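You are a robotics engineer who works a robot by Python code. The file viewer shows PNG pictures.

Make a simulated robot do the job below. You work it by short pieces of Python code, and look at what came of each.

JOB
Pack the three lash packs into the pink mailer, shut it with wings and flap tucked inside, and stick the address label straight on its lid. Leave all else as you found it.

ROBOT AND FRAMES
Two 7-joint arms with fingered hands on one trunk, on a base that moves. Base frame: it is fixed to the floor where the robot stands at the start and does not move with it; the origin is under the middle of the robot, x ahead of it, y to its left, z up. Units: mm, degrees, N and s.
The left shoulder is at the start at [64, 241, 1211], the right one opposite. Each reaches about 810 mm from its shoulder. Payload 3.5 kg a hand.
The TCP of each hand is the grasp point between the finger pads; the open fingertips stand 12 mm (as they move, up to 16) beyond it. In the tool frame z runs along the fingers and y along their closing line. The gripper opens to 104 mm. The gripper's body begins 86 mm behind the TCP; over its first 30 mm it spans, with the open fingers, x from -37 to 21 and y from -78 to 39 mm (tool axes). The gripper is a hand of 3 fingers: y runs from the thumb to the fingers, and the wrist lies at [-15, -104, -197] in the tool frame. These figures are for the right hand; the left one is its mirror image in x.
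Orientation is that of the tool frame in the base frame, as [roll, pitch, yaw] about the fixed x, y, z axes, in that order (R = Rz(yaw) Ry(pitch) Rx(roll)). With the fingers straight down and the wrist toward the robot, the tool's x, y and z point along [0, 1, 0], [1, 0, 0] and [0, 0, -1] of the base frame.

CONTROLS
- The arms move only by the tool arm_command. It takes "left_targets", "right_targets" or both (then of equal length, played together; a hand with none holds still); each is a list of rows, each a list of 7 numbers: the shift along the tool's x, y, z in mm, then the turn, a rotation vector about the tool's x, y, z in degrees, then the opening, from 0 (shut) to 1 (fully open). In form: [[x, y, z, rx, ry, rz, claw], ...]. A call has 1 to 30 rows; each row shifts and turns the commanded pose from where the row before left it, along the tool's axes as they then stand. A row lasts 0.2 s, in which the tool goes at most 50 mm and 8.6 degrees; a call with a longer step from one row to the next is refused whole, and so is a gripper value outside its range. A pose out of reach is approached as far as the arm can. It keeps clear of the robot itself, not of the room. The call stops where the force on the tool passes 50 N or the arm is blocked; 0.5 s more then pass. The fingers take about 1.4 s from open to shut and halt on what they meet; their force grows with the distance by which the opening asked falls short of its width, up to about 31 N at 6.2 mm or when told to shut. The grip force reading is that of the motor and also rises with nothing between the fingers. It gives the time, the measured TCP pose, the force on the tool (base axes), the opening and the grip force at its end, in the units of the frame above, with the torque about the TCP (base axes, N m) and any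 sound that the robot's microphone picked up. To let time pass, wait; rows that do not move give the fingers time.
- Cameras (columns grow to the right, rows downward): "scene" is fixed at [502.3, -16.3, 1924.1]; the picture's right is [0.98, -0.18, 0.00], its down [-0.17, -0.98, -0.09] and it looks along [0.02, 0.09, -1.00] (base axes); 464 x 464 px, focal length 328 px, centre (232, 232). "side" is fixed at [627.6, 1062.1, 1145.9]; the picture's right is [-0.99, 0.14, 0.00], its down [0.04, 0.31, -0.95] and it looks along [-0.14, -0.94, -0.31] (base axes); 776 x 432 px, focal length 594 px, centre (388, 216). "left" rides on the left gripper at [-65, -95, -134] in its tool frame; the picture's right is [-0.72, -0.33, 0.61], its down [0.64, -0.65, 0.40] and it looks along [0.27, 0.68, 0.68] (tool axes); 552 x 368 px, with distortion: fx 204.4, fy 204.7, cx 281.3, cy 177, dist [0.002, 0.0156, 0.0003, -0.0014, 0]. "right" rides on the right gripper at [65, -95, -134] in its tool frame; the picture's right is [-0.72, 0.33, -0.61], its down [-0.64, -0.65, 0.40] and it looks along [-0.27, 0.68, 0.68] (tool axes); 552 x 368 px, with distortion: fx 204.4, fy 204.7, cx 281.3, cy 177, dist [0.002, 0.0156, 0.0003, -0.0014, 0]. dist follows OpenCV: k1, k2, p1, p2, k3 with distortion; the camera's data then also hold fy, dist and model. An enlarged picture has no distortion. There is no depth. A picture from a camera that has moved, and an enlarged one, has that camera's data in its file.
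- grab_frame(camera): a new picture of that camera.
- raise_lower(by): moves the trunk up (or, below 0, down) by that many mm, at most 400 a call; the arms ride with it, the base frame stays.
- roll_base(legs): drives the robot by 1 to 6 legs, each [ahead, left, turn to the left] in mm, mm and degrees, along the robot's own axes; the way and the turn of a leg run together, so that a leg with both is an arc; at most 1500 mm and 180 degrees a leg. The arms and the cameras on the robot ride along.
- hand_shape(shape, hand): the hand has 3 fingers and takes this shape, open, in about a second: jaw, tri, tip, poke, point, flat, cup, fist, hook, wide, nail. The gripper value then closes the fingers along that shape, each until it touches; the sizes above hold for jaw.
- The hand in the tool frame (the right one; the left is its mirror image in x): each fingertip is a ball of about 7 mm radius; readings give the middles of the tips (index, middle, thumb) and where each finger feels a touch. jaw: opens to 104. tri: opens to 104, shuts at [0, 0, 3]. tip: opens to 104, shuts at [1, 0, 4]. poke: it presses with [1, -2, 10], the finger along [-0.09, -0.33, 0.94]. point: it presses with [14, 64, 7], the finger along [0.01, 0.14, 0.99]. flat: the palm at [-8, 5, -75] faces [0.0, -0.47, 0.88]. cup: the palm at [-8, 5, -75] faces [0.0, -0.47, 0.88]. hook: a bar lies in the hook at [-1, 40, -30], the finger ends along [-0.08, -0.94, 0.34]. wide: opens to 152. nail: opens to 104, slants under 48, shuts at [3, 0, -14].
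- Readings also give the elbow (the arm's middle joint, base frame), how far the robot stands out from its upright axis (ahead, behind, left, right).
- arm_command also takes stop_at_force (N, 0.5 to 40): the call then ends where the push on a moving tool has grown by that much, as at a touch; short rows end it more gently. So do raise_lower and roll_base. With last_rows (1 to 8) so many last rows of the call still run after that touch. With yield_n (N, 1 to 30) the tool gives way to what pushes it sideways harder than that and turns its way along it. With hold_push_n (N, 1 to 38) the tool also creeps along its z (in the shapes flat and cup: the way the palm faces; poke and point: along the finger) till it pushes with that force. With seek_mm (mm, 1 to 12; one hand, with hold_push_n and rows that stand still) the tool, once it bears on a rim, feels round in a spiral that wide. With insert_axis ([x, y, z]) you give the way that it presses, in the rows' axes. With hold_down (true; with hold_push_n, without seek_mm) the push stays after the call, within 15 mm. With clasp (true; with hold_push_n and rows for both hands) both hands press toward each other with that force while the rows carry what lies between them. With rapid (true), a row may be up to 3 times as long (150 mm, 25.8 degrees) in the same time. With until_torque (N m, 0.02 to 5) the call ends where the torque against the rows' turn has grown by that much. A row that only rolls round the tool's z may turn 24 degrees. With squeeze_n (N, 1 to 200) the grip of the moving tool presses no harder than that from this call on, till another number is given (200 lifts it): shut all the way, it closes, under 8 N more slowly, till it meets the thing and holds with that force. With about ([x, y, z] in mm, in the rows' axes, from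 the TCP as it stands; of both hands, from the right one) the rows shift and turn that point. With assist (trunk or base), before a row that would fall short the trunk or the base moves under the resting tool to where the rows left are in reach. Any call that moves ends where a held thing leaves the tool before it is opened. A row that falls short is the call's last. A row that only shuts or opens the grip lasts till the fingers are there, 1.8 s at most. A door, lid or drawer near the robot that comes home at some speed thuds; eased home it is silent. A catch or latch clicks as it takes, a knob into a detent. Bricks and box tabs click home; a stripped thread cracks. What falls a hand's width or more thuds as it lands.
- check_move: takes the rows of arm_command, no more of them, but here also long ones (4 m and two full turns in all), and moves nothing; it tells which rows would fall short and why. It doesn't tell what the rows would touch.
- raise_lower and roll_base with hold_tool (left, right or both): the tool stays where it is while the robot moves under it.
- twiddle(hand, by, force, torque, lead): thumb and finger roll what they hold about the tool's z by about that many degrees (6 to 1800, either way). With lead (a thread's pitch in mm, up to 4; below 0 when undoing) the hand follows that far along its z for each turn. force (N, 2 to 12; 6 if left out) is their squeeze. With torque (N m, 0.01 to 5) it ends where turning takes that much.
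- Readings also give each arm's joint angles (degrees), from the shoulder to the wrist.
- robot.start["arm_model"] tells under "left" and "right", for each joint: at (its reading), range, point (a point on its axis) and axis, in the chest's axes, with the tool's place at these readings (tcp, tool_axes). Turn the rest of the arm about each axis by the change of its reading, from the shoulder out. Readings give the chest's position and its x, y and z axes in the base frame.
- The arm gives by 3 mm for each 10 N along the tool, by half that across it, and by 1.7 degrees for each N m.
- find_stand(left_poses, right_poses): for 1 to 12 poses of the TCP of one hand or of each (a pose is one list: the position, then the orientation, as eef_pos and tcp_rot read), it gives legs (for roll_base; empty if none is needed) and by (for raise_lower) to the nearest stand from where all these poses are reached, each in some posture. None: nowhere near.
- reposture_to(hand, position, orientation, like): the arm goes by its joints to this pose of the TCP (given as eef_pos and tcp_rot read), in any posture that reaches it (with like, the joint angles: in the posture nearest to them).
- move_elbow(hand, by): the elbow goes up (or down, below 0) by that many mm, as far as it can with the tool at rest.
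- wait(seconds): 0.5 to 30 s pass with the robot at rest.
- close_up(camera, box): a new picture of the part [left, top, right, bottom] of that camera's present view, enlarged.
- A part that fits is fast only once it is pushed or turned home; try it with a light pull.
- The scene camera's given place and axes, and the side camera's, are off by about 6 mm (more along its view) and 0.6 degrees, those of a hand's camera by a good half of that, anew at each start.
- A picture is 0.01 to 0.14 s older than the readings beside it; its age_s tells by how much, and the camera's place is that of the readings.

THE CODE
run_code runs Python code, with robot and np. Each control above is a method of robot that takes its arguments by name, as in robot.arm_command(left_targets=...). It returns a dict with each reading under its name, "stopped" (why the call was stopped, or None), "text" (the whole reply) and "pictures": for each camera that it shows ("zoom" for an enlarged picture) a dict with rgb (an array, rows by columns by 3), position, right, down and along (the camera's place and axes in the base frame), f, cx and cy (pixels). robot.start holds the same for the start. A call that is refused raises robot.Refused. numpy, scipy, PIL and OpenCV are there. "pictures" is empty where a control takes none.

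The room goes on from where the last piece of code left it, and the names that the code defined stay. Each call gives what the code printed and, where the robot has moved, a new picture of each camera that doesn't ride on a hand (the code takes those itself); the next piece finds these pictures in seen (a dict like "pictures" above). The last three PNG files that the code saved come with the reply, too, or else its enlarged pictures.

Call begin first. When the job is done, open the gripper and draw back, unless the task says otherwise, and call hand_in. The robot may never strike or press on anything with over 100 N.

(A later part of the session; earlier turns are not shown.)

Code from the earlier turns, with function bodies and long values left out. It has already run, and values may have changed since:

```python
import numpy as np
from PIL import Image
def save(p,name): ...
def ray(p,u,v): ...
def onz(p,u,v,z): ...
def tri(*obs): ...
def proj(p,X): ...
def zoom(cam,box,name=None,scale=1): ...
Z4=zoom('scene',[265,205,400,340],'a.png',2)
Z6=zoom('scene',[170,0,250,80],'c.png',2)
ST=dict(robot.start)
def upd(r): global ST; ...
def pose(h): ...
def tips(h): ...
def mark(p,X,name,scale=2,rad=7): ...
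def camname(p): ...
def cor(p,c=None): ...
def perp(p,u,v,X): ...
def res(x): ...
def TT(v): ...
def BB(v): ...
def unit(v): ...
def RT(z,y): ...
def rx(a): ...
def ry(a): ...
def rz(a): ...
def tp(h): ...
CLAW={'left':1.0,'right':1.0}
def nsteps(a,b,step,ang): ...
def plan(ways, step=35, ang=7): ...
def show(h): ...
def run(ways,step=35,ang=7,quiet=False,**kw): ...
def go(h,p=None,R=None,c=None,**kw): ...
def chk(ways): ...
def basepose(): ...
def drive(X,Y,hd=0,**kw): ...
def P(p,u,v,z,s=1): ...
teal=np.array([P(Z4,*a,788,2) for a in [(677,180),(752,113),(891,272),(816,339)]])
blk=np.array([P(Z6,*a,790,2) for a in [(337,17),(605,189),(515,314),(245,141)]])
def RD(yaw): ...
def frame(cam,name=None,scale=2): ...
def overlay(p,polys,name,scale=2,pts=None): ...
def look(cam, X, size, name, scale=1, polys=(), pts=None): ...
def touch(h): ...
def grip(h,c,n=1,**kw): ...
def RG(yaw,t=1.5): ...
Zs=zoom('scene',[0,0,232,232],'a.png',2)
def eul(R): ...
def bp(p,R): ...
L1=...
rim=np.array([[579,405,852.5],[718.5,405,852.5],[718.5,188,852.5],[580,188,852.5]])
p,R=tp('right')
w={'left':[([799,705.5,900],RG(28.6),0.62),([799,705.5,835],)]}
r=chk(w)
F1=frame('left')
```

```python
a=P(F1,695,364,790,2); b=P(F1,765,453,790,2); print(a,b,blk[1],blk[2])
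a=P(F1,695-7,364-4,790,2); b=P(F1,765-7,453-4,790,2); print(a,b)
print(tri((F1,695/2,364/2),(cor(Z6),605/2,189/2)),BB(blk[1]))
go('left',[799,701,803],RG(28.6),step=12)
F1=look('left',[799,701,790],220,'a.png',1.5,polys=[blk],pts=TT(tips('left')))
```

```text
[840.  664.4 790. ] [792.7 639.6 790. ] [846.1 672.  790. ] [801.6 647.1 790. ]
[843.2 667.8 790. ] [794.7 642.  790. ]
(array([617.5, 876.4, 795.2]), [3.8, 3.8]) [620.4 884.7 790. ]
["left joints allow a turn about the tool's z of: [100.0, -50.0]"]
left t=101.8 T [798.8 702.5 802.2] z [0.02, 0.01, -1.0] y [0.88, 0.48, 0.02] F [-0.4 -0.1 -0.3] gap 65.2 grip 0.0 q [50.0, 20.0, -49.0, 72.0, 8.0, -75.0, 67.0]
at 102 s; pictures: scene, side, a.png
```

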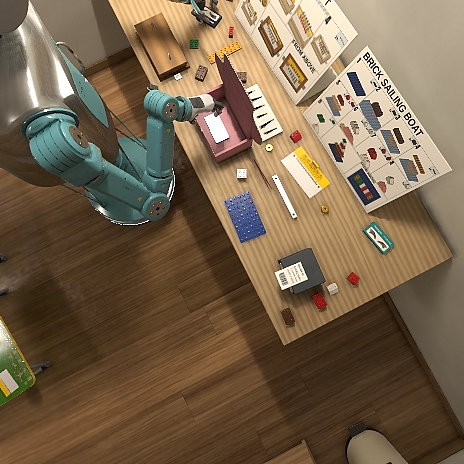

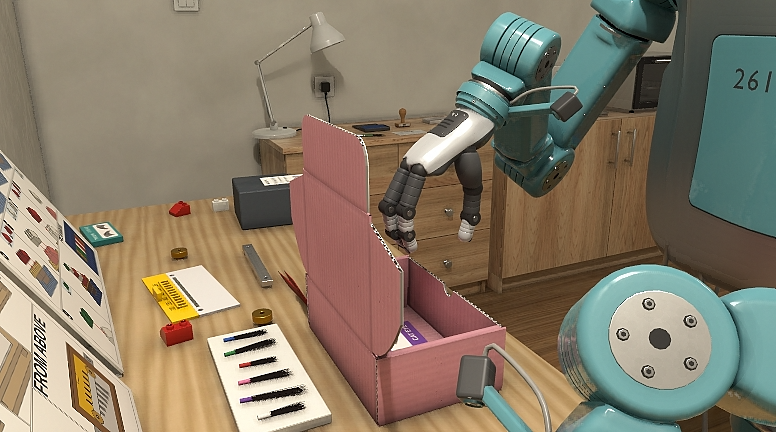

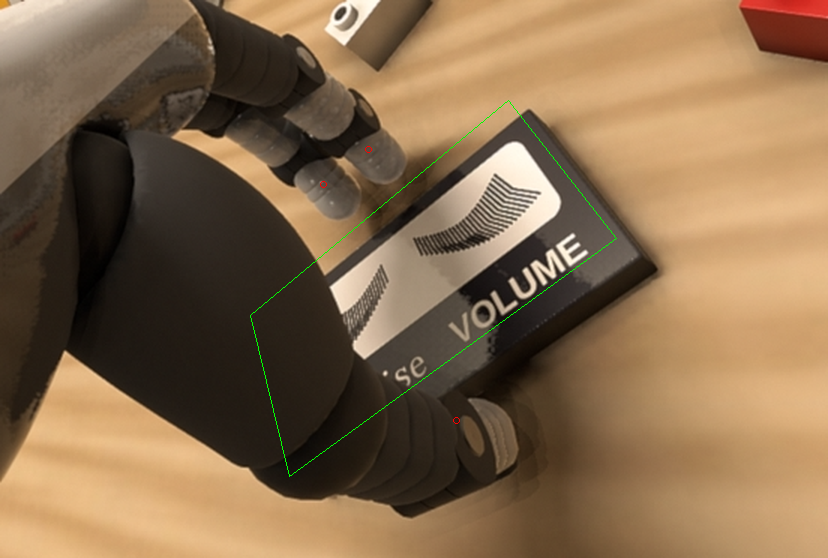

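```python
def pick(h,xy,yaw,c=0.6):
    go(h,[*xy,801],RG(yaw),c,step=10)
    r=go(h,[*xy,784],RG(yaw),step=2,stop_at_force=3); print(touch(h))
    assert r['stopped'] and tp(h)[0][2]<795
    grip(h,c,3,hold_push_n=6)
    grip(h,0.0,5,hold_push_n=6,squeeze_n=5)
    p,R=tp(h); r=go(h,p+[0,0,12],step=4); print(touch(h))
    return r
pick('left',[798.5,703.5],28.6)
A=zoom('left',[230,150,390,290])
upd(robot.wait(seconds=2)); show('left'); print(touch('left'))
B=zoom('left',[230,150,390,290])
Image.fromarray(np.hstack([A['rgb'],B['rgb']])).save('a.png')
```

```text
["left joints allow a turn about the tool's z of: [100.0, -50.0]"]
left t=102.5 T [797.5 704.4 802.6] z [0.03, 0.02, -1.0] y [0.88, 0.48, 0.03] F [ 0.8  0.6 -0.8] gap 61.0 grip 0.0 q [50.0, 20.0, -49.0, 72.0, 7.0, -75.0, 68.0]
STOPPED: stopped in row 7 (left hand): the force on the tool changed by as much as was asked; the commanded pose now lies on the row's line, as far along as the tool got
["left joints allow a turn about the tool's z of: [100.0, -50.0]", "stopped in row 7 (left hand): the force on the tool changed by as much as was asked; the commanded pose now lies on the row's line, as far along as the tool got"]
left t=104.3 T [799.1 704.6 793.4] z [0.02, 0.02, -1.0] y [0.88, 0.48, 0.03] F [-0.4 -0.8  0.9] gap 62.1 grip 0.1 q [49.0, 19.0, -49.0, 70.0, 7.0, -74.0, 68.0]
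['left_touch: [-, -, [-3.7, -43.6, 12.3]]']
left t=105.0 T [799.7 702.9 792.4] z [0.02, 0.01, -1.0] y [0.88, 0.48, 0.03] F [1.  0.1 5.3] gap 62.4 grip 0.2 q [49.0, 19.0, -49.0, 70.0, 7.0, -73.0, 68.0]
[[-9.4, 38.1, 4.4], [9.0, 38.1, 3.8], [0.8, -39.3, 3.2]] ['left_touch: [-, -, [-2.6, -43.7, 11.1]]']
left t=107.3 T [799.4 702.5 792.3] z [0.02, 0.01, -1.0] y [0.88, 0.48, 0.02] F [-1.  -1.5  5.2] gap 45.7 grip 5.4 q [49.0, 19.0, -49.0, 70.0, 7.0, -73.0, 68.0]
[[-7.8, 24.5, 3.7], [9.1, 24.7, 3.9], [0.6, -38.0, 2.9]] ['left_touch: [[-8.7, 19.2, 3.3], [9.2, 20.0, 4.0], [-1.1, -37.6, 6.7]]']
["left joints allow a turn about the tool's z of: [100.0, -50.0]"]
left t=108.3 T [800.5 704.7 800.1] z [0.02, 0.01, -1.0] y [0.88, 0.48, 0.02] F [0.  0.5 0.6] gap 45.2 grip 5.2 q [50.0, 20.0, -49.0, 72.0, 7.0, -75.0, 67.0]
['left_touch: [[-8.8, 19.9, 3.8], [9.0, 20.5, 4.1], [0.5, -31.7, 3.1]]']
left t=110.3 T [800.2 704.7 799.8] z [0.02, 0.01, -1.0] y [0.88, 0.48, 0.02] F [-1.4  0.1 -0.9] gap 45.2 grip 4.8 q [50.0, 20.0, -49.0, 72.0, 7.0, -75.0, 67.0]
['left_touch: [[-8.5, 19.8, 4.4], [8.1, 20.0, 4.0], [0.1, -32.3, 2.9]]']
at 110 s; pictures: scene, side, a.png
```

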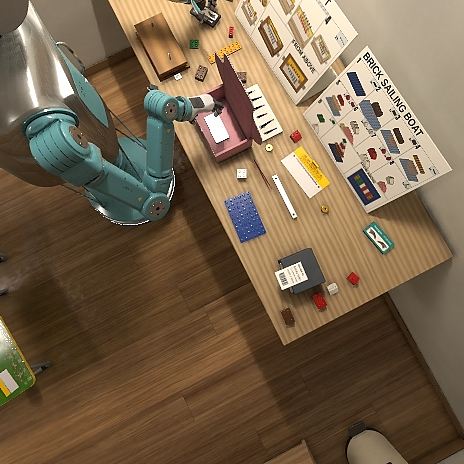

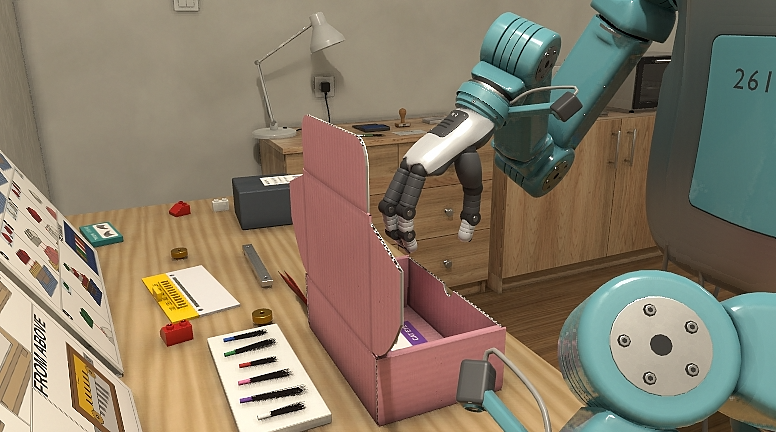

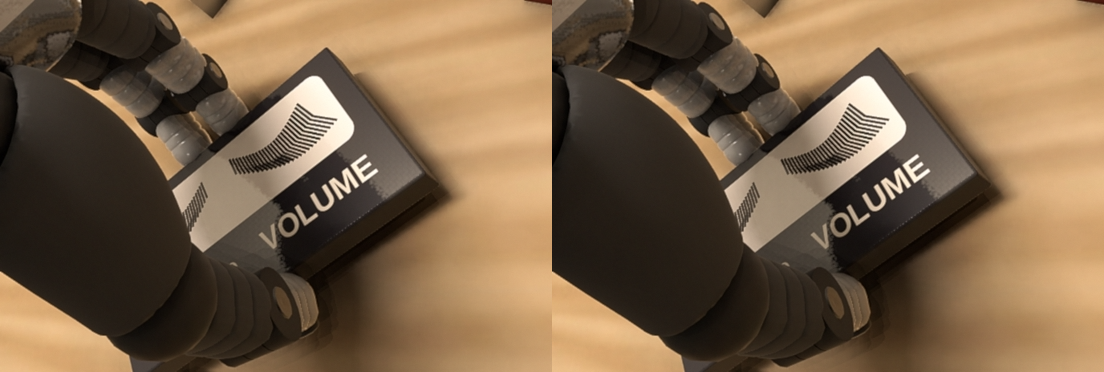

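```python
X,e=tri((L1,752/2,482/2),(cor(Zs),678/2,215/2)); print('pin top',TT(X),e)
w={'left':[([800,704,915],),([605,663,915],RG(0))]}
r=chk(w); assert 'every row' in r['text'] and X[2]<885
r=run(w,step=30); print(touch('left')); assert not r['stopped']
r=drive(180,117); show('left'); show('right'); assert not r['stopped']
go('left',[640,297,885],RG(0),step=25); print(touch('left'))
F1=frame('left'); overlay(F1,[rim],'a.png',2,TT(tips('left')))
V=look('side',[640,297,880],330,'b.png',polys=[rim],pts=TT(tips('left')))
```

```text
pin top [604.9 582.1 852.1] [4.5, 4.5]
every row is in reach
left fingertips at the last pose, as now bent (base frame): [[418.0, 805.0, 913.0], [413.0, 821.0, 913.0], [356.0, 795.0, 913.0]]
["left joints allow a turn about the tool's z of: [250.0, -20.0]"]
left t=113.0 T [603.4 661.5 917.6] z [0.03, 0.01, -1.0] y [1.0, 0.0, 0.03] F [0.8 0.2 0.2] gap 45.2 grip 5.0 q [36.0, 42.0, -46.0, 135.0, 20.0, -96.0, 58.0]
['left_touch: [[-8.0, 19.9, 5.0], [9.1, 20.3, 4.6], [0.1, -32.3, 3.6]]']
base (array([184.1, 119.4]), np.float64(0.3000000000000007)) chest [ 224.6  117.5 1213.1]
left t=115.6 T [603.9 297.6 916.6] z [0.02, 0.01, -1.0] y [1.0, 0.0, 0.02] F [-0.  -0.1  0. ] gap 45.5 grip 5.3 q [36.0, 42.0, -46.0, 135.0, 20.0, -97.0, 58.0]
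right t=115.6 T [597.8 -67.6 918.2] z [0.03, -0.0, -1.0] y [1.0, -0.01, 0.03] F [ 0.4  0.3 -0.4] gap 59.3 grip 0.0 q [20.0, 26.0, -25.0, 138.0, 10.0, -103.0, 36.0]
["left joints allow a turn about the tool's z of: [230.0, -40.0]"]
left t=116.5 T [641.1 296.5 885.8] z [0.03, 0.01, -1.0] y [1.0, -0.0, 0.03] F [ 1.   0.1 -0.2] gap 45.5 grip 4.8 q [36.0, 40.0, -47.0, 125.0, 18.0, -88.0, 55.0]
['left_touch: [[-9.1, 19.7, 4.4], [8.8, 19.3, 4.2], [0.3, -30.5, 3.5]]']
at 116 s; pictures: scene, side, a.png, b.png
```

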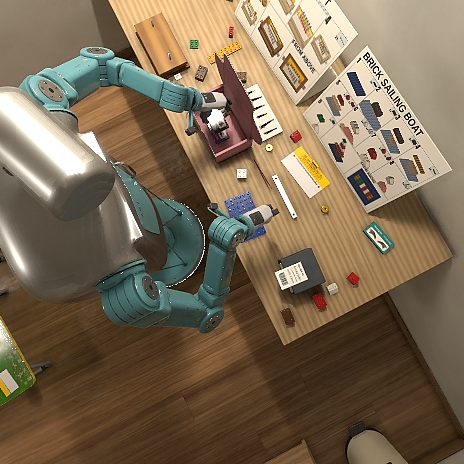

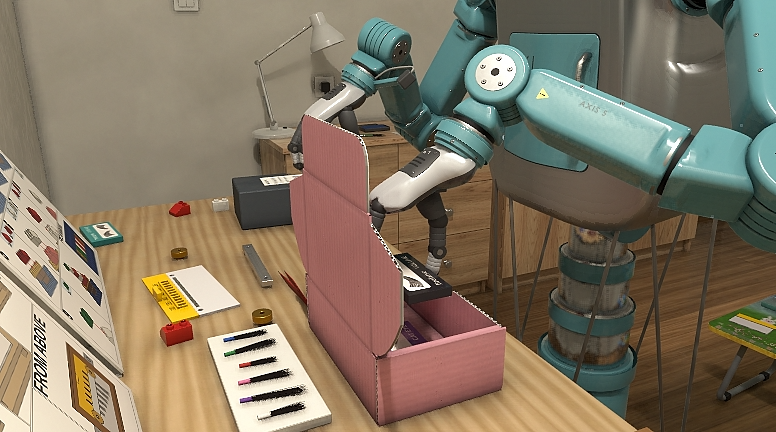

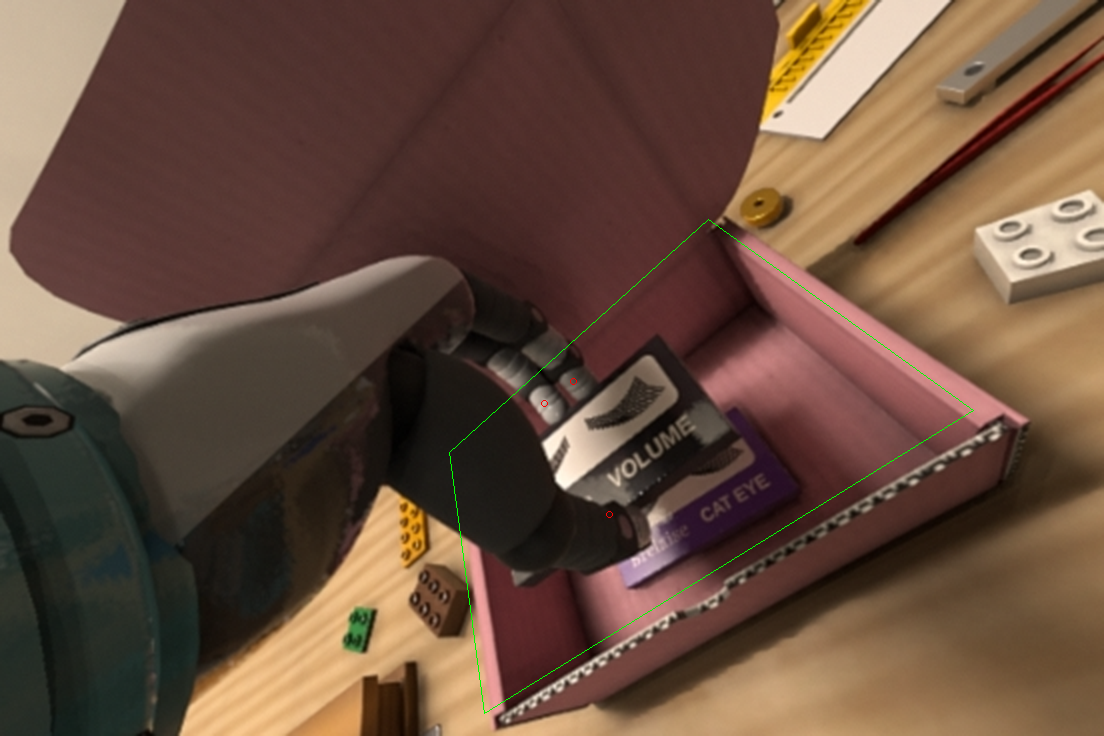

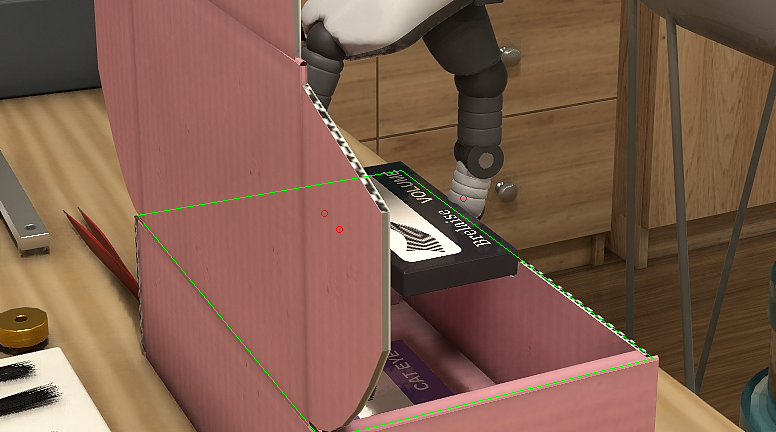

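```python
r=go('left',[642,297,820],RG(0),step=15,stop_at_force=4); print(touch('left'))
if not r['stopped']:
    r=go('left',[642,297,802],RG(0),step=2,stop_at_force=2); print(touch('left'))
F1=frame('left'); overlay(F1,[rim],'a.png',2)
V=look('side',[640,297,860],330,'b.png',polys=[rim],pts=TT(tips('left')))
```

```text
["left joints allow a turn about the tool's z of: [230.0, -80.0]"]
left t=119.5 T [641.5 296.4 819.2] z [0.02, -0.01, -1.0] y [1.0, 0.0, 0.02] F [-0.5  0.4  0.2] gap 45.0 grip 5.0 q [30.0, 39.0, -50.0, 117.0, 12.0, -77.0, 56.0]
['left_touch: [[-9.6, 20.5, 4.1], [8.9, 20.3, 3.9], [0.1, -31.0, 3.1]]']
STOPPED: stopped in row 9 (left hand): the force on the tool changed by as much as was asked; the commanded pose now lies on the row's line, as far along as the tool got
["left joints allow a turn about the tool's z of: [220.0, -80.0]", "stopped in row 9 (left hand): the force on the tool changed by as much as was asked; the commanded pose now lies on the row's line, as far along as the tool got"]
left t=121.8 T [641.3 296.  806.3] z [0.02, -0.01, -1.0] y [1.0, 0.0, 0.02] F [-0.2  0.2  1.3] gap 45.0 grip 5.2 q [29.0, 38.0, -50.0, 115.0, 10.0, -75.0, 56.0]
['left_touch: [[-8.2, 21.1, 4.5], [9.0, 21.2, 4.4], [0.5, -32.0, 2.7]]']
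at 122 s; pictures: scene, side, a.png, b.png
```

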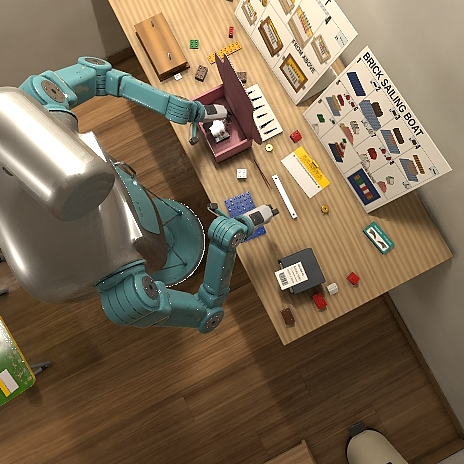

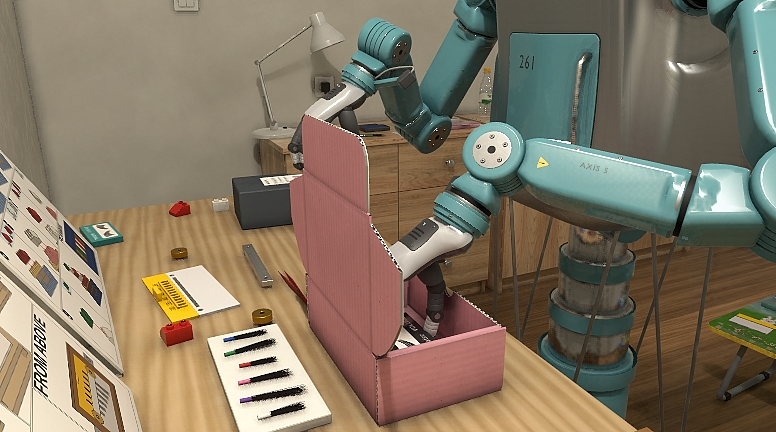

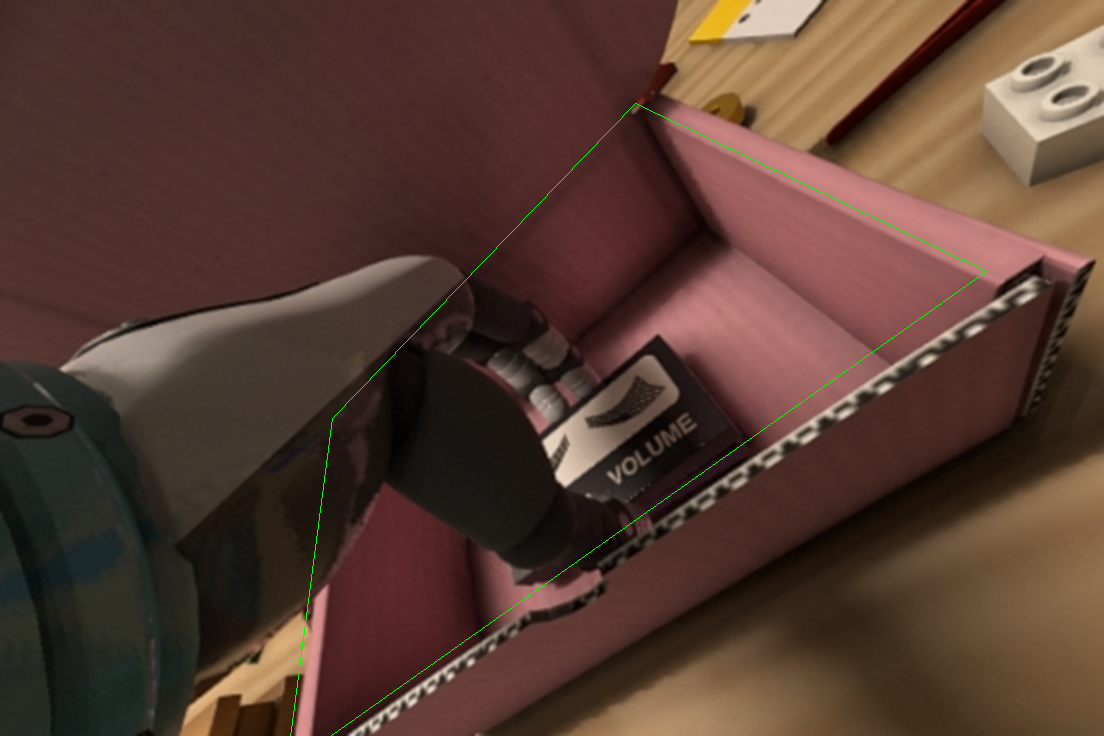

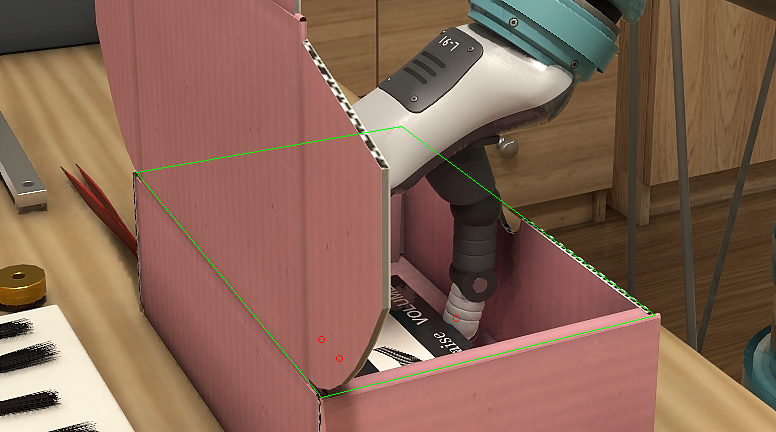

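```python
grip('left',0.55,2)
p,R=tp('left'); go('left',p+[-2,0,25],step=8); go('left',[630,297,900],step=25)
F1=frame('left'); overlay(F1,[rim],'a.png',2)
w={'left':[([600,400,960],RG(-15)),([570,520,1150],RG(-25))],'right':[([620,-100,960],RG(5)),([660,-150,1020],RG(13.5))]}
r=chk(w); assert 'every row' in r['text']; run(w)
r=drive(262,-90); assert not r['stopped']
r=upd(robot.raise_lower(by=-70)); print(r['text'])
chk({'right':[([959,-305,900],RG(13.5)),([959,-305,788],)]})
```

```text
left t=123.1 T [641.  296.5 806.3] z [0.03, -0.0, -1.0] y [1.0, -0.0, 0.03] F [-0.2 -0.6  0.1] gap 58.1 grip 0.1 q [29.0, 38.0, -50.0, 115.0, 10.0, -75.0, 56.0]
[[-9.0, 35.9, 3.8], [8.7, 35.7, 4.2], [0.5, -37.8, 3.0]] []
["left joints allow a turn about the tool's z of: [230.0, -70.0]"]
left t=124.4 T [638.4 298.2 830.9] z [0.03, -0.0, -1.0] y [1.0, -0.0, 0.03] F [-0.1 -0.5  0.3] gap 58.5 grip 0.1 q [30.0, 39.0, -49.0, 119.0, 12.0, -79.0, 56.0]
["left joints allow a turn about the tool's z of: [240.0, -30.0]"]
left t=125.4 T [631.3 296.8 900.8] z [0.03, -0.0, -1.0] y [1.0, -0.0, 0.03] F [-0.3  0.4 -0.1] gap 58.5 grip 0.1 q [36.0, 39.0, -44.0, 128.0, 19.0, -92.0, 55.0]
every row is in reach
left fingertips at the last pose, as now bent (base frame): [[434.0, 646.0, 1146.0], [437.0, 664.0, 1146.0], [363.0, 666.0, 1145.0]]
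right fingertips at the last pose, as now bent (base frame): [[703.0, 70.0, 1018.0], [712.0, 54.0, 1018.0], [644.0, 26.0, 1017.0]]
["left joints allow a turn about the tool's z of: [80.0, -180.0]", "right joints allow a turn about the tool's z of: [130.0, -200.0]"]
left t=128.1 T [ 570.7  519.  1151.1] z [0.02, -0.02, -1.0] y [0.91, -0.42, 0.03] F [ 0.  -0.9  0.7] gap 58.5 grip 0.2 q [44.0, 109.0, -22.0, 118.0, 116.0, -59.0, -6.0]
right t=128.1 T [ 660.  -150.1 1021.7] z [0.02, 0.01, -1.0] y [0.97, 0.24, 0.02] F [ 0.1 -0.2 -0.7] gap 59.3 grip 0.0 q [38.0, 40.0, -11.0, 125.0, 46.0, -100.0, 21.0]
base (array([257.4, -94.1]), np.float64(0.3000000000000007)) chest [ 301.9  -92.3 1213.4]
time: 131.4
left_eef_pos: [533.9, 480.0, 1082.5]
left_tcp_rot: [178.4, 0.2, 81.3]
left_wrist_force: [0.0, 0.8, -0.4]
left_wrist_torque: [-0.04, -0.05, 0.01]
left_finger_gap: 58.5
left_grip_force: 0.0
left_shape: tri
left_fingertips: [[-9.0, 35.9, 3.8], [8.7, 35.7, 4.2], [0.5, -37.8, 3.0]]
left_joint angles: [59.9, 110.0, -30.9, 121.3, 115.6, -61.5, -5.8]
left_elbow: [155.1, 500.9, 1218.3]
right_eef_pos: [808.8, -136.1, 952.6]
right_tcp_rot: [178.5, -0.1, 119.8]
right_wrist_force: [0.8, 0.7, -0.2]
right_wrist_torque: [-0.05, -0.03, 0.02]
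right_finger_gap: 59.3
right_grip_force: 0.1
right_shape: tri
right_fingertips: [[9.0, 36.2, 4.0], [-9.0, 36.1, 3.6], [-0.1, -36.3, 2.9]]
right_joint angles: [40.7, 48.6, -13.1, 130.1, 51.6, -96.2, 28.1]
right_elbow: [610.7, -397.4, 978.8]
trunk travel left (down, up): [-238.0, 517.0]
robot x, y, heading: [273.8, -17.6, 16.8]
stands out: [546.0, 240.0, 598.0, 540.0]
chest position: [336.2, 3.5, 1142.3]
chest axes: [[0.9417, 0.283, -0.1821], [-0.2878, 0.9577, 0.0], [0.1744, 0.0524, 0.9833]]
every row is in reach
right fingertips at the last pose, as now bent (base frame): [[1033.0, 6.0, 783.0], [1042.0, -10.0, 783.0], [974.0, -39.0, 782.0]]
at 131 s; pictures: scene, side, a.png
```

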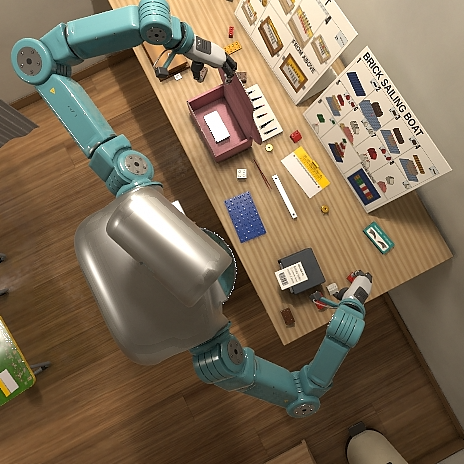

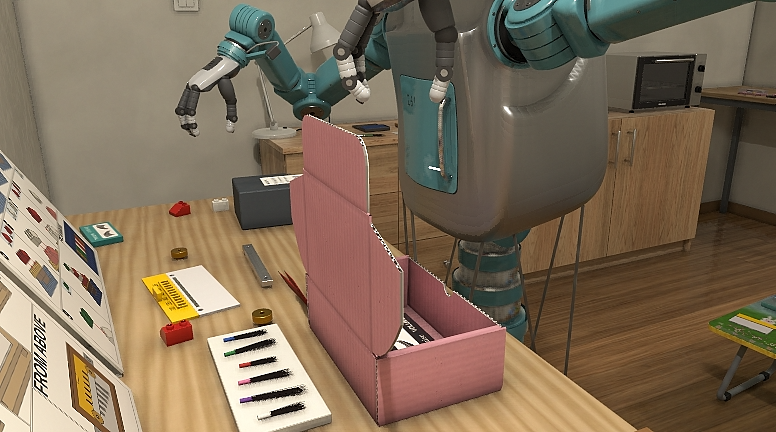

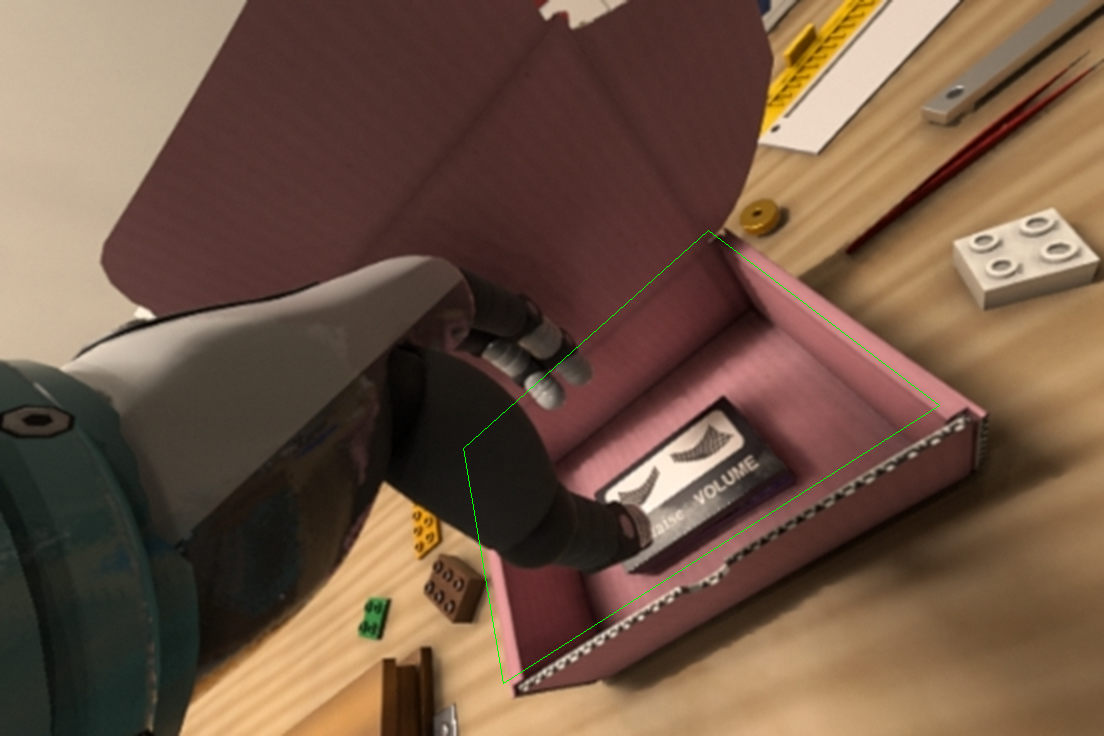

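```python
print('poster corner',P(Z4,703,56,780,2))
run({'right':[([900,-320,920],RG(13.5),0.62),([959,-305,850],),([959,-305,815],)]},step=25)
F1=frame('right'); overlay(F1,[teal],'a.png',2,TT(tips('right')))
V=look('side',[959,-305,810],250,'b.png',polys=[teal],pts=TT(tips('right')))
print(TT(ST['right_elbow']))
```

```text
poster corner [ 968.6 -211.9  780. ]
["right joints allow a turn about the tool's z of: [80.0, -40.0]"]
right t=134.5 T [ 959.9 -304.3  813.4] z [0.02, 0.0, -1.0] y [0.97, 0.23, 0.02] F [-0.8 -0.2 -0.2] gap 65.7 grip 0.0 q [62.0, 19.0, -34.0, 61.0, 34.0, -63.0, 5.0]
[ 586.7 -413.7  977.7]
at 134 s; pictures: scene, side, a.png, b.png
```

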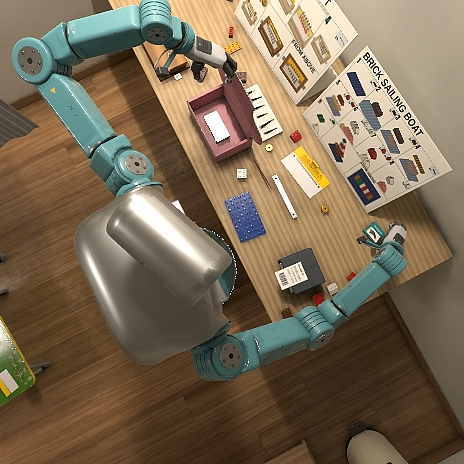

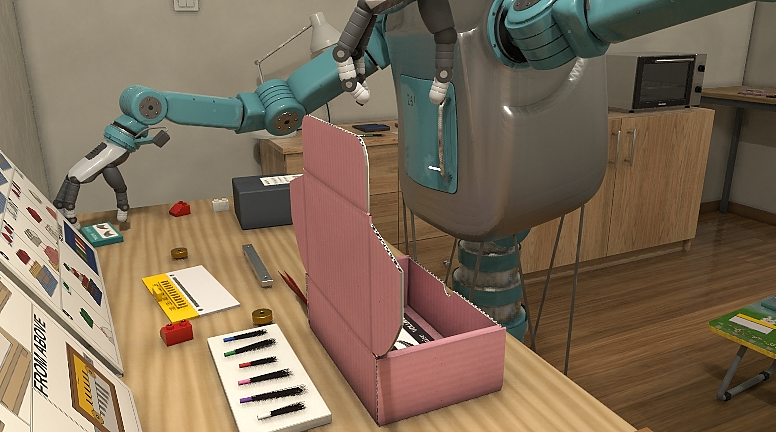

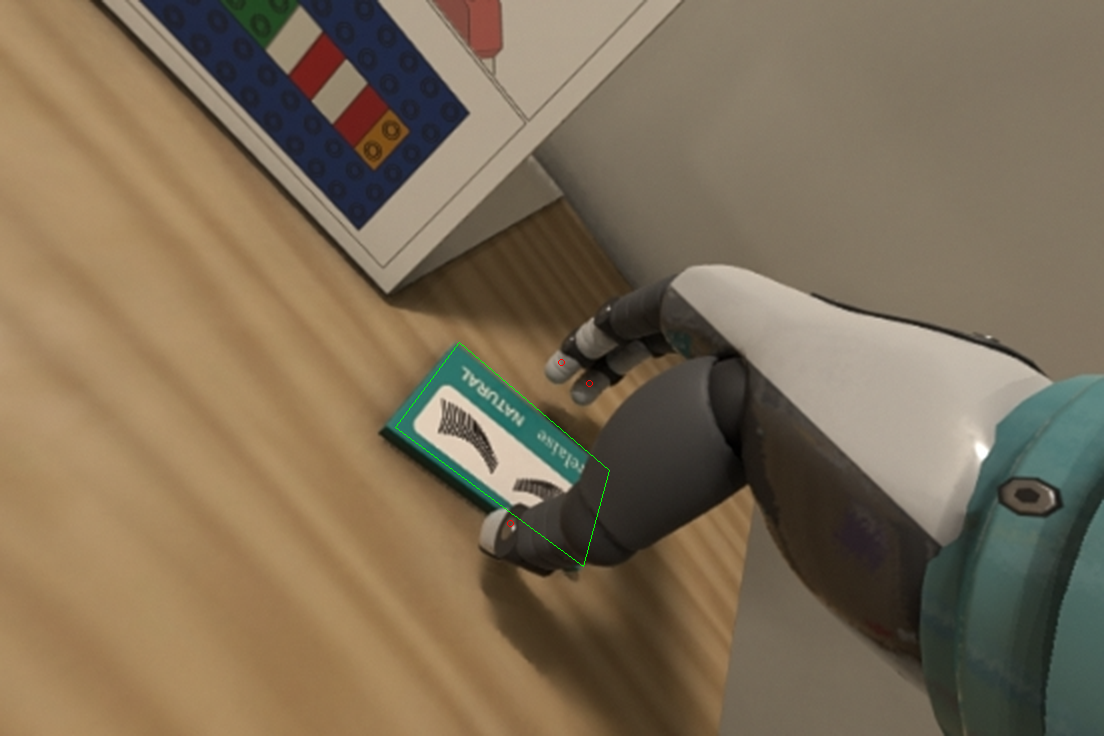

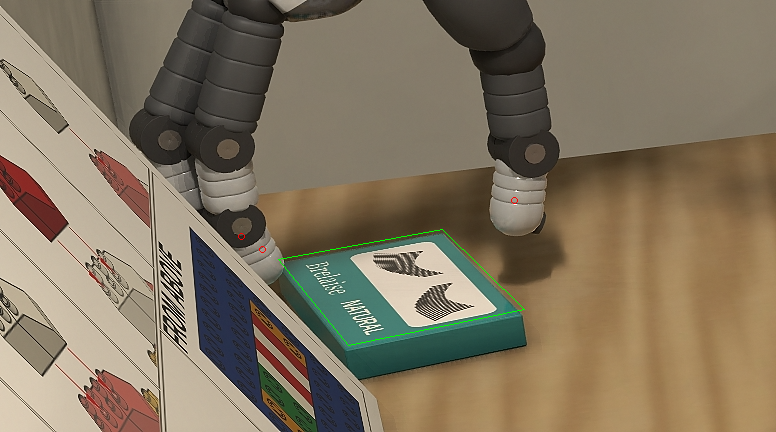

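```python
r=pick('right',[958.5,-305],13.5); assert not r['stopped'] and ST['right_finger_gap']>43
A=zoom('right',[170,150,330,290])
r=go('right',[930,-305,840],step=20); assert not r['stopped']
r=upd(robot.raise_lower(by=70)); show('right'); show('left'); assert not r['stopped']
w={'right':[([677,-274,905],RG(0))]}
r=chk(w); assert 'every row' in r['text']
r=run(w,step=35); print(touch('right'))
B=zoom('right',[170,150,330,290])
Image.fromarray(np.hstack([A['rgb'],B['rgb']])).save('a.png')
```

```text
["right joints allow a turn about the tool's z of: [80.0, -40.0]"]
right t=135.3 T [ 957.8 -305.5  799.4] z [0.02, 0.01, -1.0] y [0.97, 0.23, 0.02] F [ 0.6 -0.4  0.6] gap 64.0 grip 0.0 q [61.0, 19.0, -34.0, 60.0, 34.0, -61.0, 5.0]
STOPPED: stopped in row 7 (right hand): the force on the tool changed by as much as was asked; the commanded pose now lies on the row's line, as far along as the tool got
["right joints allow a turn about the tool's z of: [70.0, -40.0]", "stopped in row 7 (right hand): the force on the tool changed by as much as was asked; the commanded pose now lies on the row's line, as far along as the tool got"]
right t=137.1 T [ 958.9 -305.   791.6] z [0.02, 0.01, -1.0] y [0.97, 0.23, 0.02] F [-0.2 -0.5 -0.2] gap 64.3 grip 0.1 q [61.0, 18.0, -34.0, 59.0, 34.0, -60.0, 4.0]
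['right_touch: [-, -, [3.7, -44.4, 12.4]]']
right t=138.2 T [ 958.5 -304.6  791.1] z [0.02, 0.0, -1.0] y [0.97, 0.23, 0.02] F [0.8 0.1 5.7] gap 62.9 grip 0.1 q [61.0, 18.0, -34.0, 59.0, 34.0, -60.0, 4.0]
[[9.5, 38.2, 3.7], [-8.4, 39.7, 3.3], [-0.5, -38.7, 3.9]] ['right_touch: [-, -, [4.5, -43.7, 10.6]]']
right t=140.3 T [ 957.9 -305.7  791.6] z [0.02, 0.01, -1.0] y [0.97, 0.23, 0.02] F [-2.4 -0.4  4.8] gap 45.5 grip 5.1 q [61.0, 18.0, -34.0, 59.0, 34.0, -60.0, 4.0]
[[8.2, 25.2, 4.3], [-9.1, 25.4, 4.5], [-0.4, -37.7, 3.0]] ['right_touch: [[8.4, 20.0, 4.1], [-9.2, 19.8, 3.8], [2.2, -37.9, 7.2]]']
["right joints allow a turn about the tool's z of: [80.0, -40.0]"]
right t=141.5 T [ 959.2 -305.8  800.2] z [0.02, 0.01, -1.0] y [0.97, 0.23, 0.02] F [ 0.   0.  -0.1] gap 45.5 grip 4.8 q [61.0, 19.0, -34.0, 60.0, 34.0, -61.0, 5.0]
['right_touch: [[8.5, 20.3, 3.6], [-9.4, 19.6, 3.9], [-1.6, -30.8, 3.3]]']
["right joints allow a turn about the tool's z of: [100.0, -60.0]"]
right t=142.6 T [ 929.3 -305.6  840.3] z [0.03, 0.0, -1.0] y [0.97, 0.24, 0.03] F [ 0.1  0.4 -0.1] gap 45.5 grip 5.1 q [58.0, 24.0, -32.0, 76.0, 34.0, -70.0, 10.0]
right t=144.0 T [ 929.5 -305.4  908.7] z [0.03, 0.01, -1.0] y [0.97, 0.24, 0.03] F [0.4 0.5 0. ] gap 45.5 grip 5.0 q [56.0, 17.0, -26.0, 68.0, 30.0, -70.0, 3.0]
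left t=144.0 T [ 648.8  307.6 1149. ] z [0.02, -0.01, -1.0] y [0.91, -0.42, 0.02] F [ 0.8 -0.1  0.5] gap 58.5 grip 0.0 q [54.0, 102.0, -27.0, 118.0, 110.0, -66.0, -3.0]
every row is in reach
right fingertips at the last pose, as now bent (base frame): [[749.0, -54.0, 903.0], [754.0, -70.0, 903.0], [691.0, -79.0, 903.0]]
["right joints allow a turn about the tool's z of: [40.0, -250.0]"]
right t=146.1 T [ 675.8 -273.4  908. ] z [0.03, 0.0, -1.0] y [1.0, -0.0, 0.03] F [-0.2  0.1  1.2] gap 45.5 grip 4.9 q [18.0, 27.0, -27.0, 136.0, 9.0, -100.0, 38.0]
['right_touch: [[8.1, 20.9, 3.9], [-8.9, 20.4, 3.6], [-1.6, -31.0, 2.1]]']
at 146 s; pictures: scene, side, a.png
```

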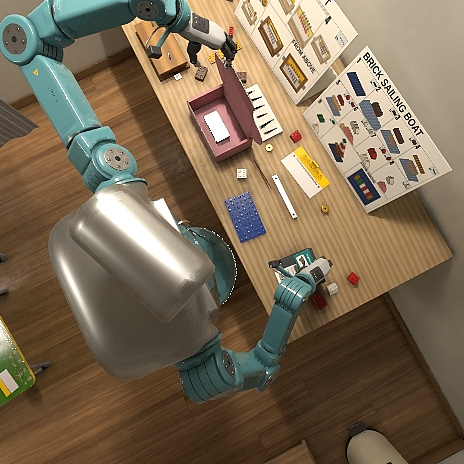

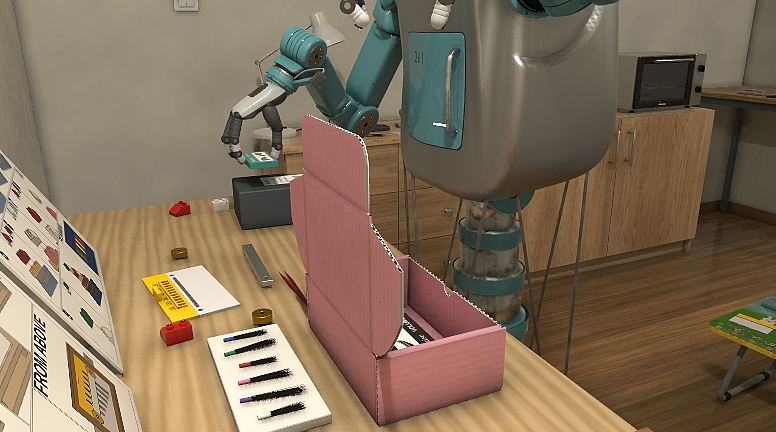

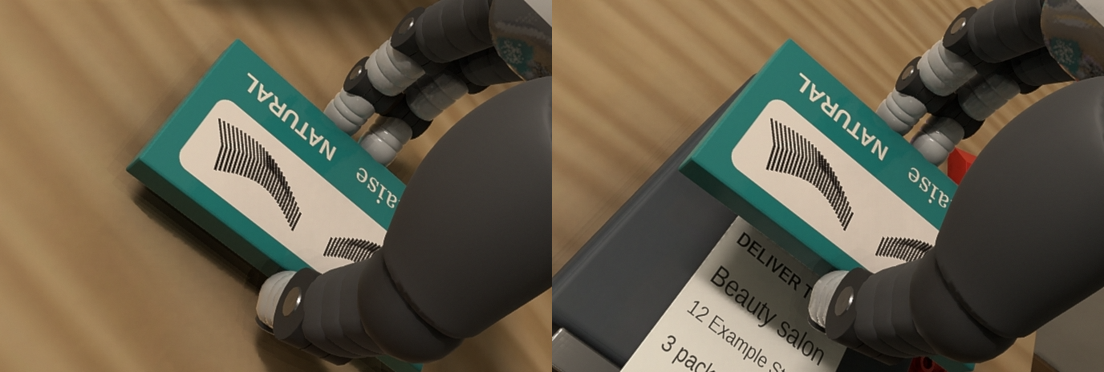

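```python
r=drive(184,477); show('right'); assert not r['stopped']
go('right',[641,297,885],RG(0),step=25); print(touch('right'))
r=go('right',[642,297,830],RG(0),step=15,stop_at_force=4); print(touch('right'))
if not r['stopped']:
    r=go('right',[642,297,812],RG(0),step=2,stop_at_force=2); print(touch('right'))
F1=frame('right'); overlay(F1,[rim],'a.png',2)
V=look('side',[640,297,860],330,'b.png',polys=[rim],pts=TT(tips('right')))
```

```text
base (array([188. , 480.3]), np.float64(0.1999999999999993)) chest [ 229.8  481.6 1213.8]
right t=149.7 T [604.1 299.  906.3] z [0.02, -0.0, -1.0] y [1.0, -0.0, 0.02] F [0.2 0.6 0. ] gap 44.6 grip 5.2 q [19.0, 26.0, -27.0, 136.0, 9.0, -100.0, 38.0]
["right joints allow a turn about the tool's z of: [60.0, -230.0]"]
right t=150.5 T [640.5 299.  885.2] z [0.02, -0.0, -1.0] y [1.0, -0.0, 0.02] F [ 0.6 -0.2  0. ] gap 44.8 grip 5.0 q [21.0, 25.0, -27.0, 126.0, 10.0, -93.0, 36.0]
['right_touch: [[10.3, 21.4, 4.4], [-8.8, 20.0, 3.6], [-0.1, -30.3, 2.6]]']
["right joints allow a turn about the tool's z of: [70.0, -230.0]"]
right t=153.1 T [640.8 296.6 829.4] z [0.02, -0.0, -1.0] y [1.0, -0.0, 0.02] F [0.7 1.3 0.2] gap 44.9 grip 5.0 q [16.0, 26.0, -28.0, 120.0, 6.0, -82.0, 36.0]
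['right_touch: [[8.5, 20.4, 4.2], [-8.7, 19.7, 4.5], [0.6, -30.8, 3.5]]']
STOPPED: stopped in row 9 (right hand): the force on the tool changed by as much as was asked; the commanded pose now lies on the row's line, as far along as the tool got
["right joints allow a turn about the tool's z of: [80.0, -230.0]", "stopped in row 9 (right hand): the force on the tool changed by as much as was asked; the commanded pose now lies on the row's line, as far along as the tool got"]
right t=155.5 T [644.2 296.1 816.6] z [0.03, -0.0, -1.0] y [1.0, 0.0, 0.03] F [-0.2 -1.1  0.5] gap 45.1 grip 4.8 q [15.0, 26.0, -29.0, 118.0, 4.0, -79.0, 37.0]
['right_touch: [[9.7, 20.1, 4.0], [-9.0, 19.5, 4.2], [0.1, -31.3, 3.5]]']
at 156 s; pictures: scene, side, a.png, b.png
```

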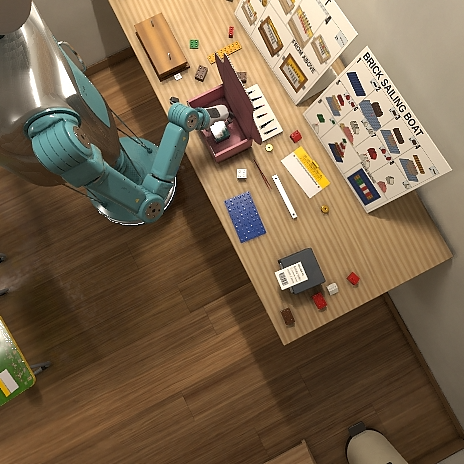

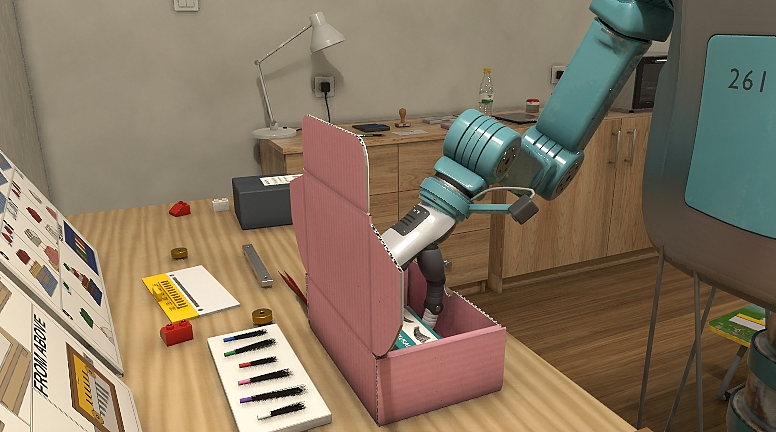

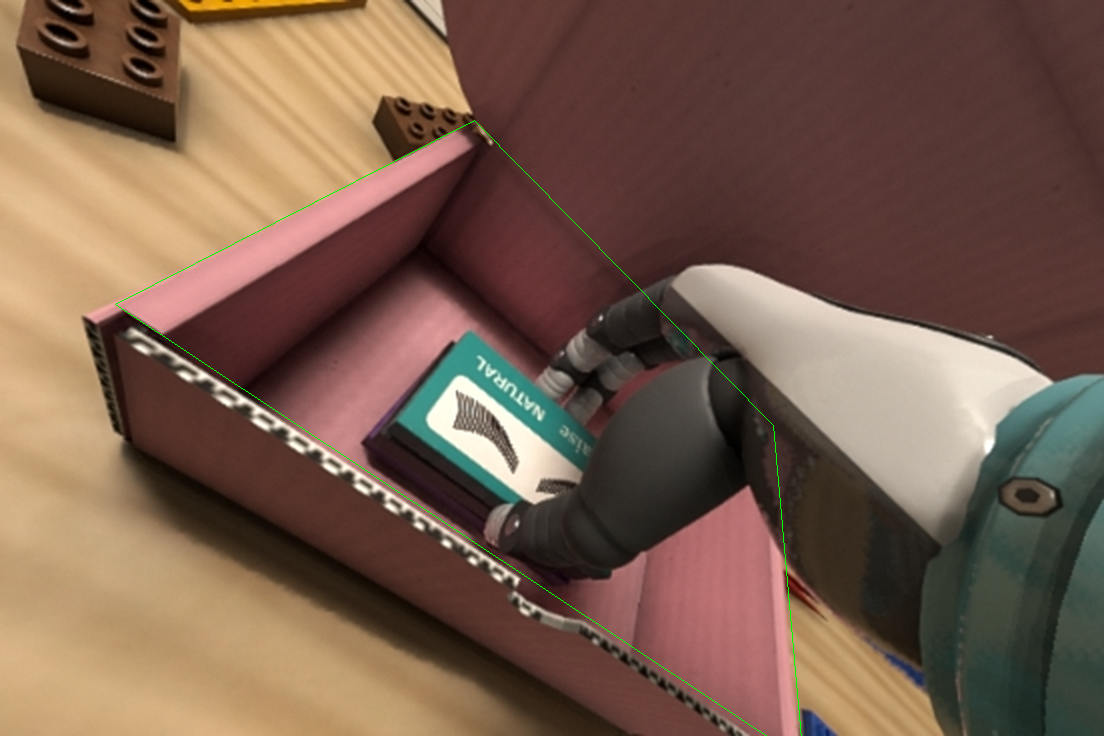

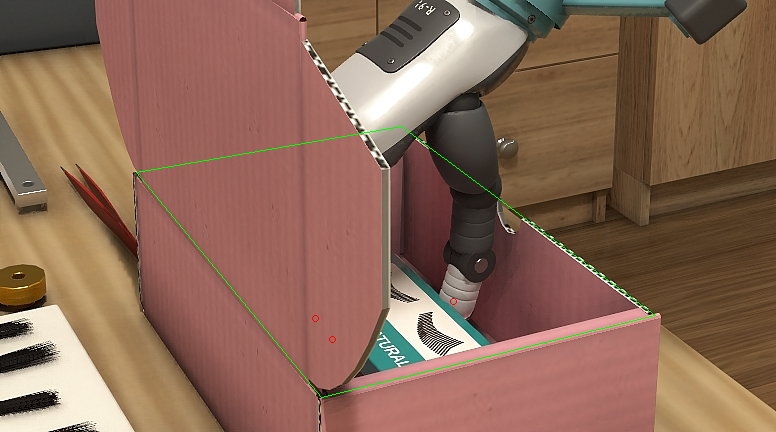

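```python
grip('right',0.54,2)
p,R=tp('right'); go('right',p+[-3,0,25],step=8); go('right',[630,297,900],step=25)
go('right',[600,250,930],step=25)
F1=frame('right'); overlay(F1,[rim],'a.png',2)
r=drive(130,297); show('right'); show('left')
Za=zoom('side',[280,105,450,200],'b.png',1.5)
Zb=zoom('side',[300,200,520,370],'c.png',1.5)
```

```text
right t=156.9 T [643.8 294.7 817.2] z [0.03, -0.0, -1.0] y [1.0, 0.0, 0.03] F [-0.2 -0.3 -0.2] gap 56.6 grip 0.0 q [15.0, 26.0, -28.0, 118.0, 4.0, -79.0, 37.0]
[[8.7, 35.7, 4.3], [-9.4, 34.8, 3.8], [-0.2, -37.1, 3.1]] []
["right joints allow a turn about the tool's z of: [70.0, -230.0]"]
right t=158.2 T [640.8 296.4 842.3] z [0.03, -0.0, -1.0] y [1.0, 0.0, 0.03] F [ 0.5 -0.3 -0.6] gap 56.6 grip 0.1 q [16.0, 26.0, -28.0, 122.0, 6.0, -84.0, 36.0]
["right joints allow a turn about the tool's z of: [50.0, -240.0]"]
right t=159.3 T [630.5 296.3 900. ] z [0.03, -0.0, -1.0] y [1.0, 0.0, 0.03] F [-0.3  0.1  0.1] gap 56.4 grip 0.1 q [20.0, 25.0, -26.0, 130.0, 9.0, -96.0, 35.0]
["right joints allow a turn about the tool's z of: [20.0, -240.0]"]
right t=160.3 T [601.7 250.3 928.6] z [0.03, -0.0, -1.0] y [1.0, 0.0, 0.03] F [ 0.1  0.8 -0.5] gap 56.4 grip 0.1 q [16.0, 32.0, -15.0, 140.0, 18.0, -100.0, 34.0]
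base (array([124.6, 298.3]), np.float64(0.3000000000000007)) chest [ 171.5  298.  1213.3]
right t=162.1 T [542.3  65.8 929.7] z [0.03, -0.0, -1.0] y [1.0, 0.0, 0.03] F [ 0.4 -0.2 -0.3] gap 56.4 grip 0.0 q [16.0, 32.0, -15.0, 140.0, 18.0, -100.0, 34.0]
left t=162.1 T [ 518.8  697.7 1149.6] z [0.02, -0.02, -1.0] y [0.9, -0.43, 0.03] F [-0.3 -0.2  0.1] gap 58.5 grip 0.1 q [54.0, 102.0, -26.0, 118.0, 110.0, -66.0, -3.0]
at 162 s; pictures: scene, side, a.png, b.png, c.png
```

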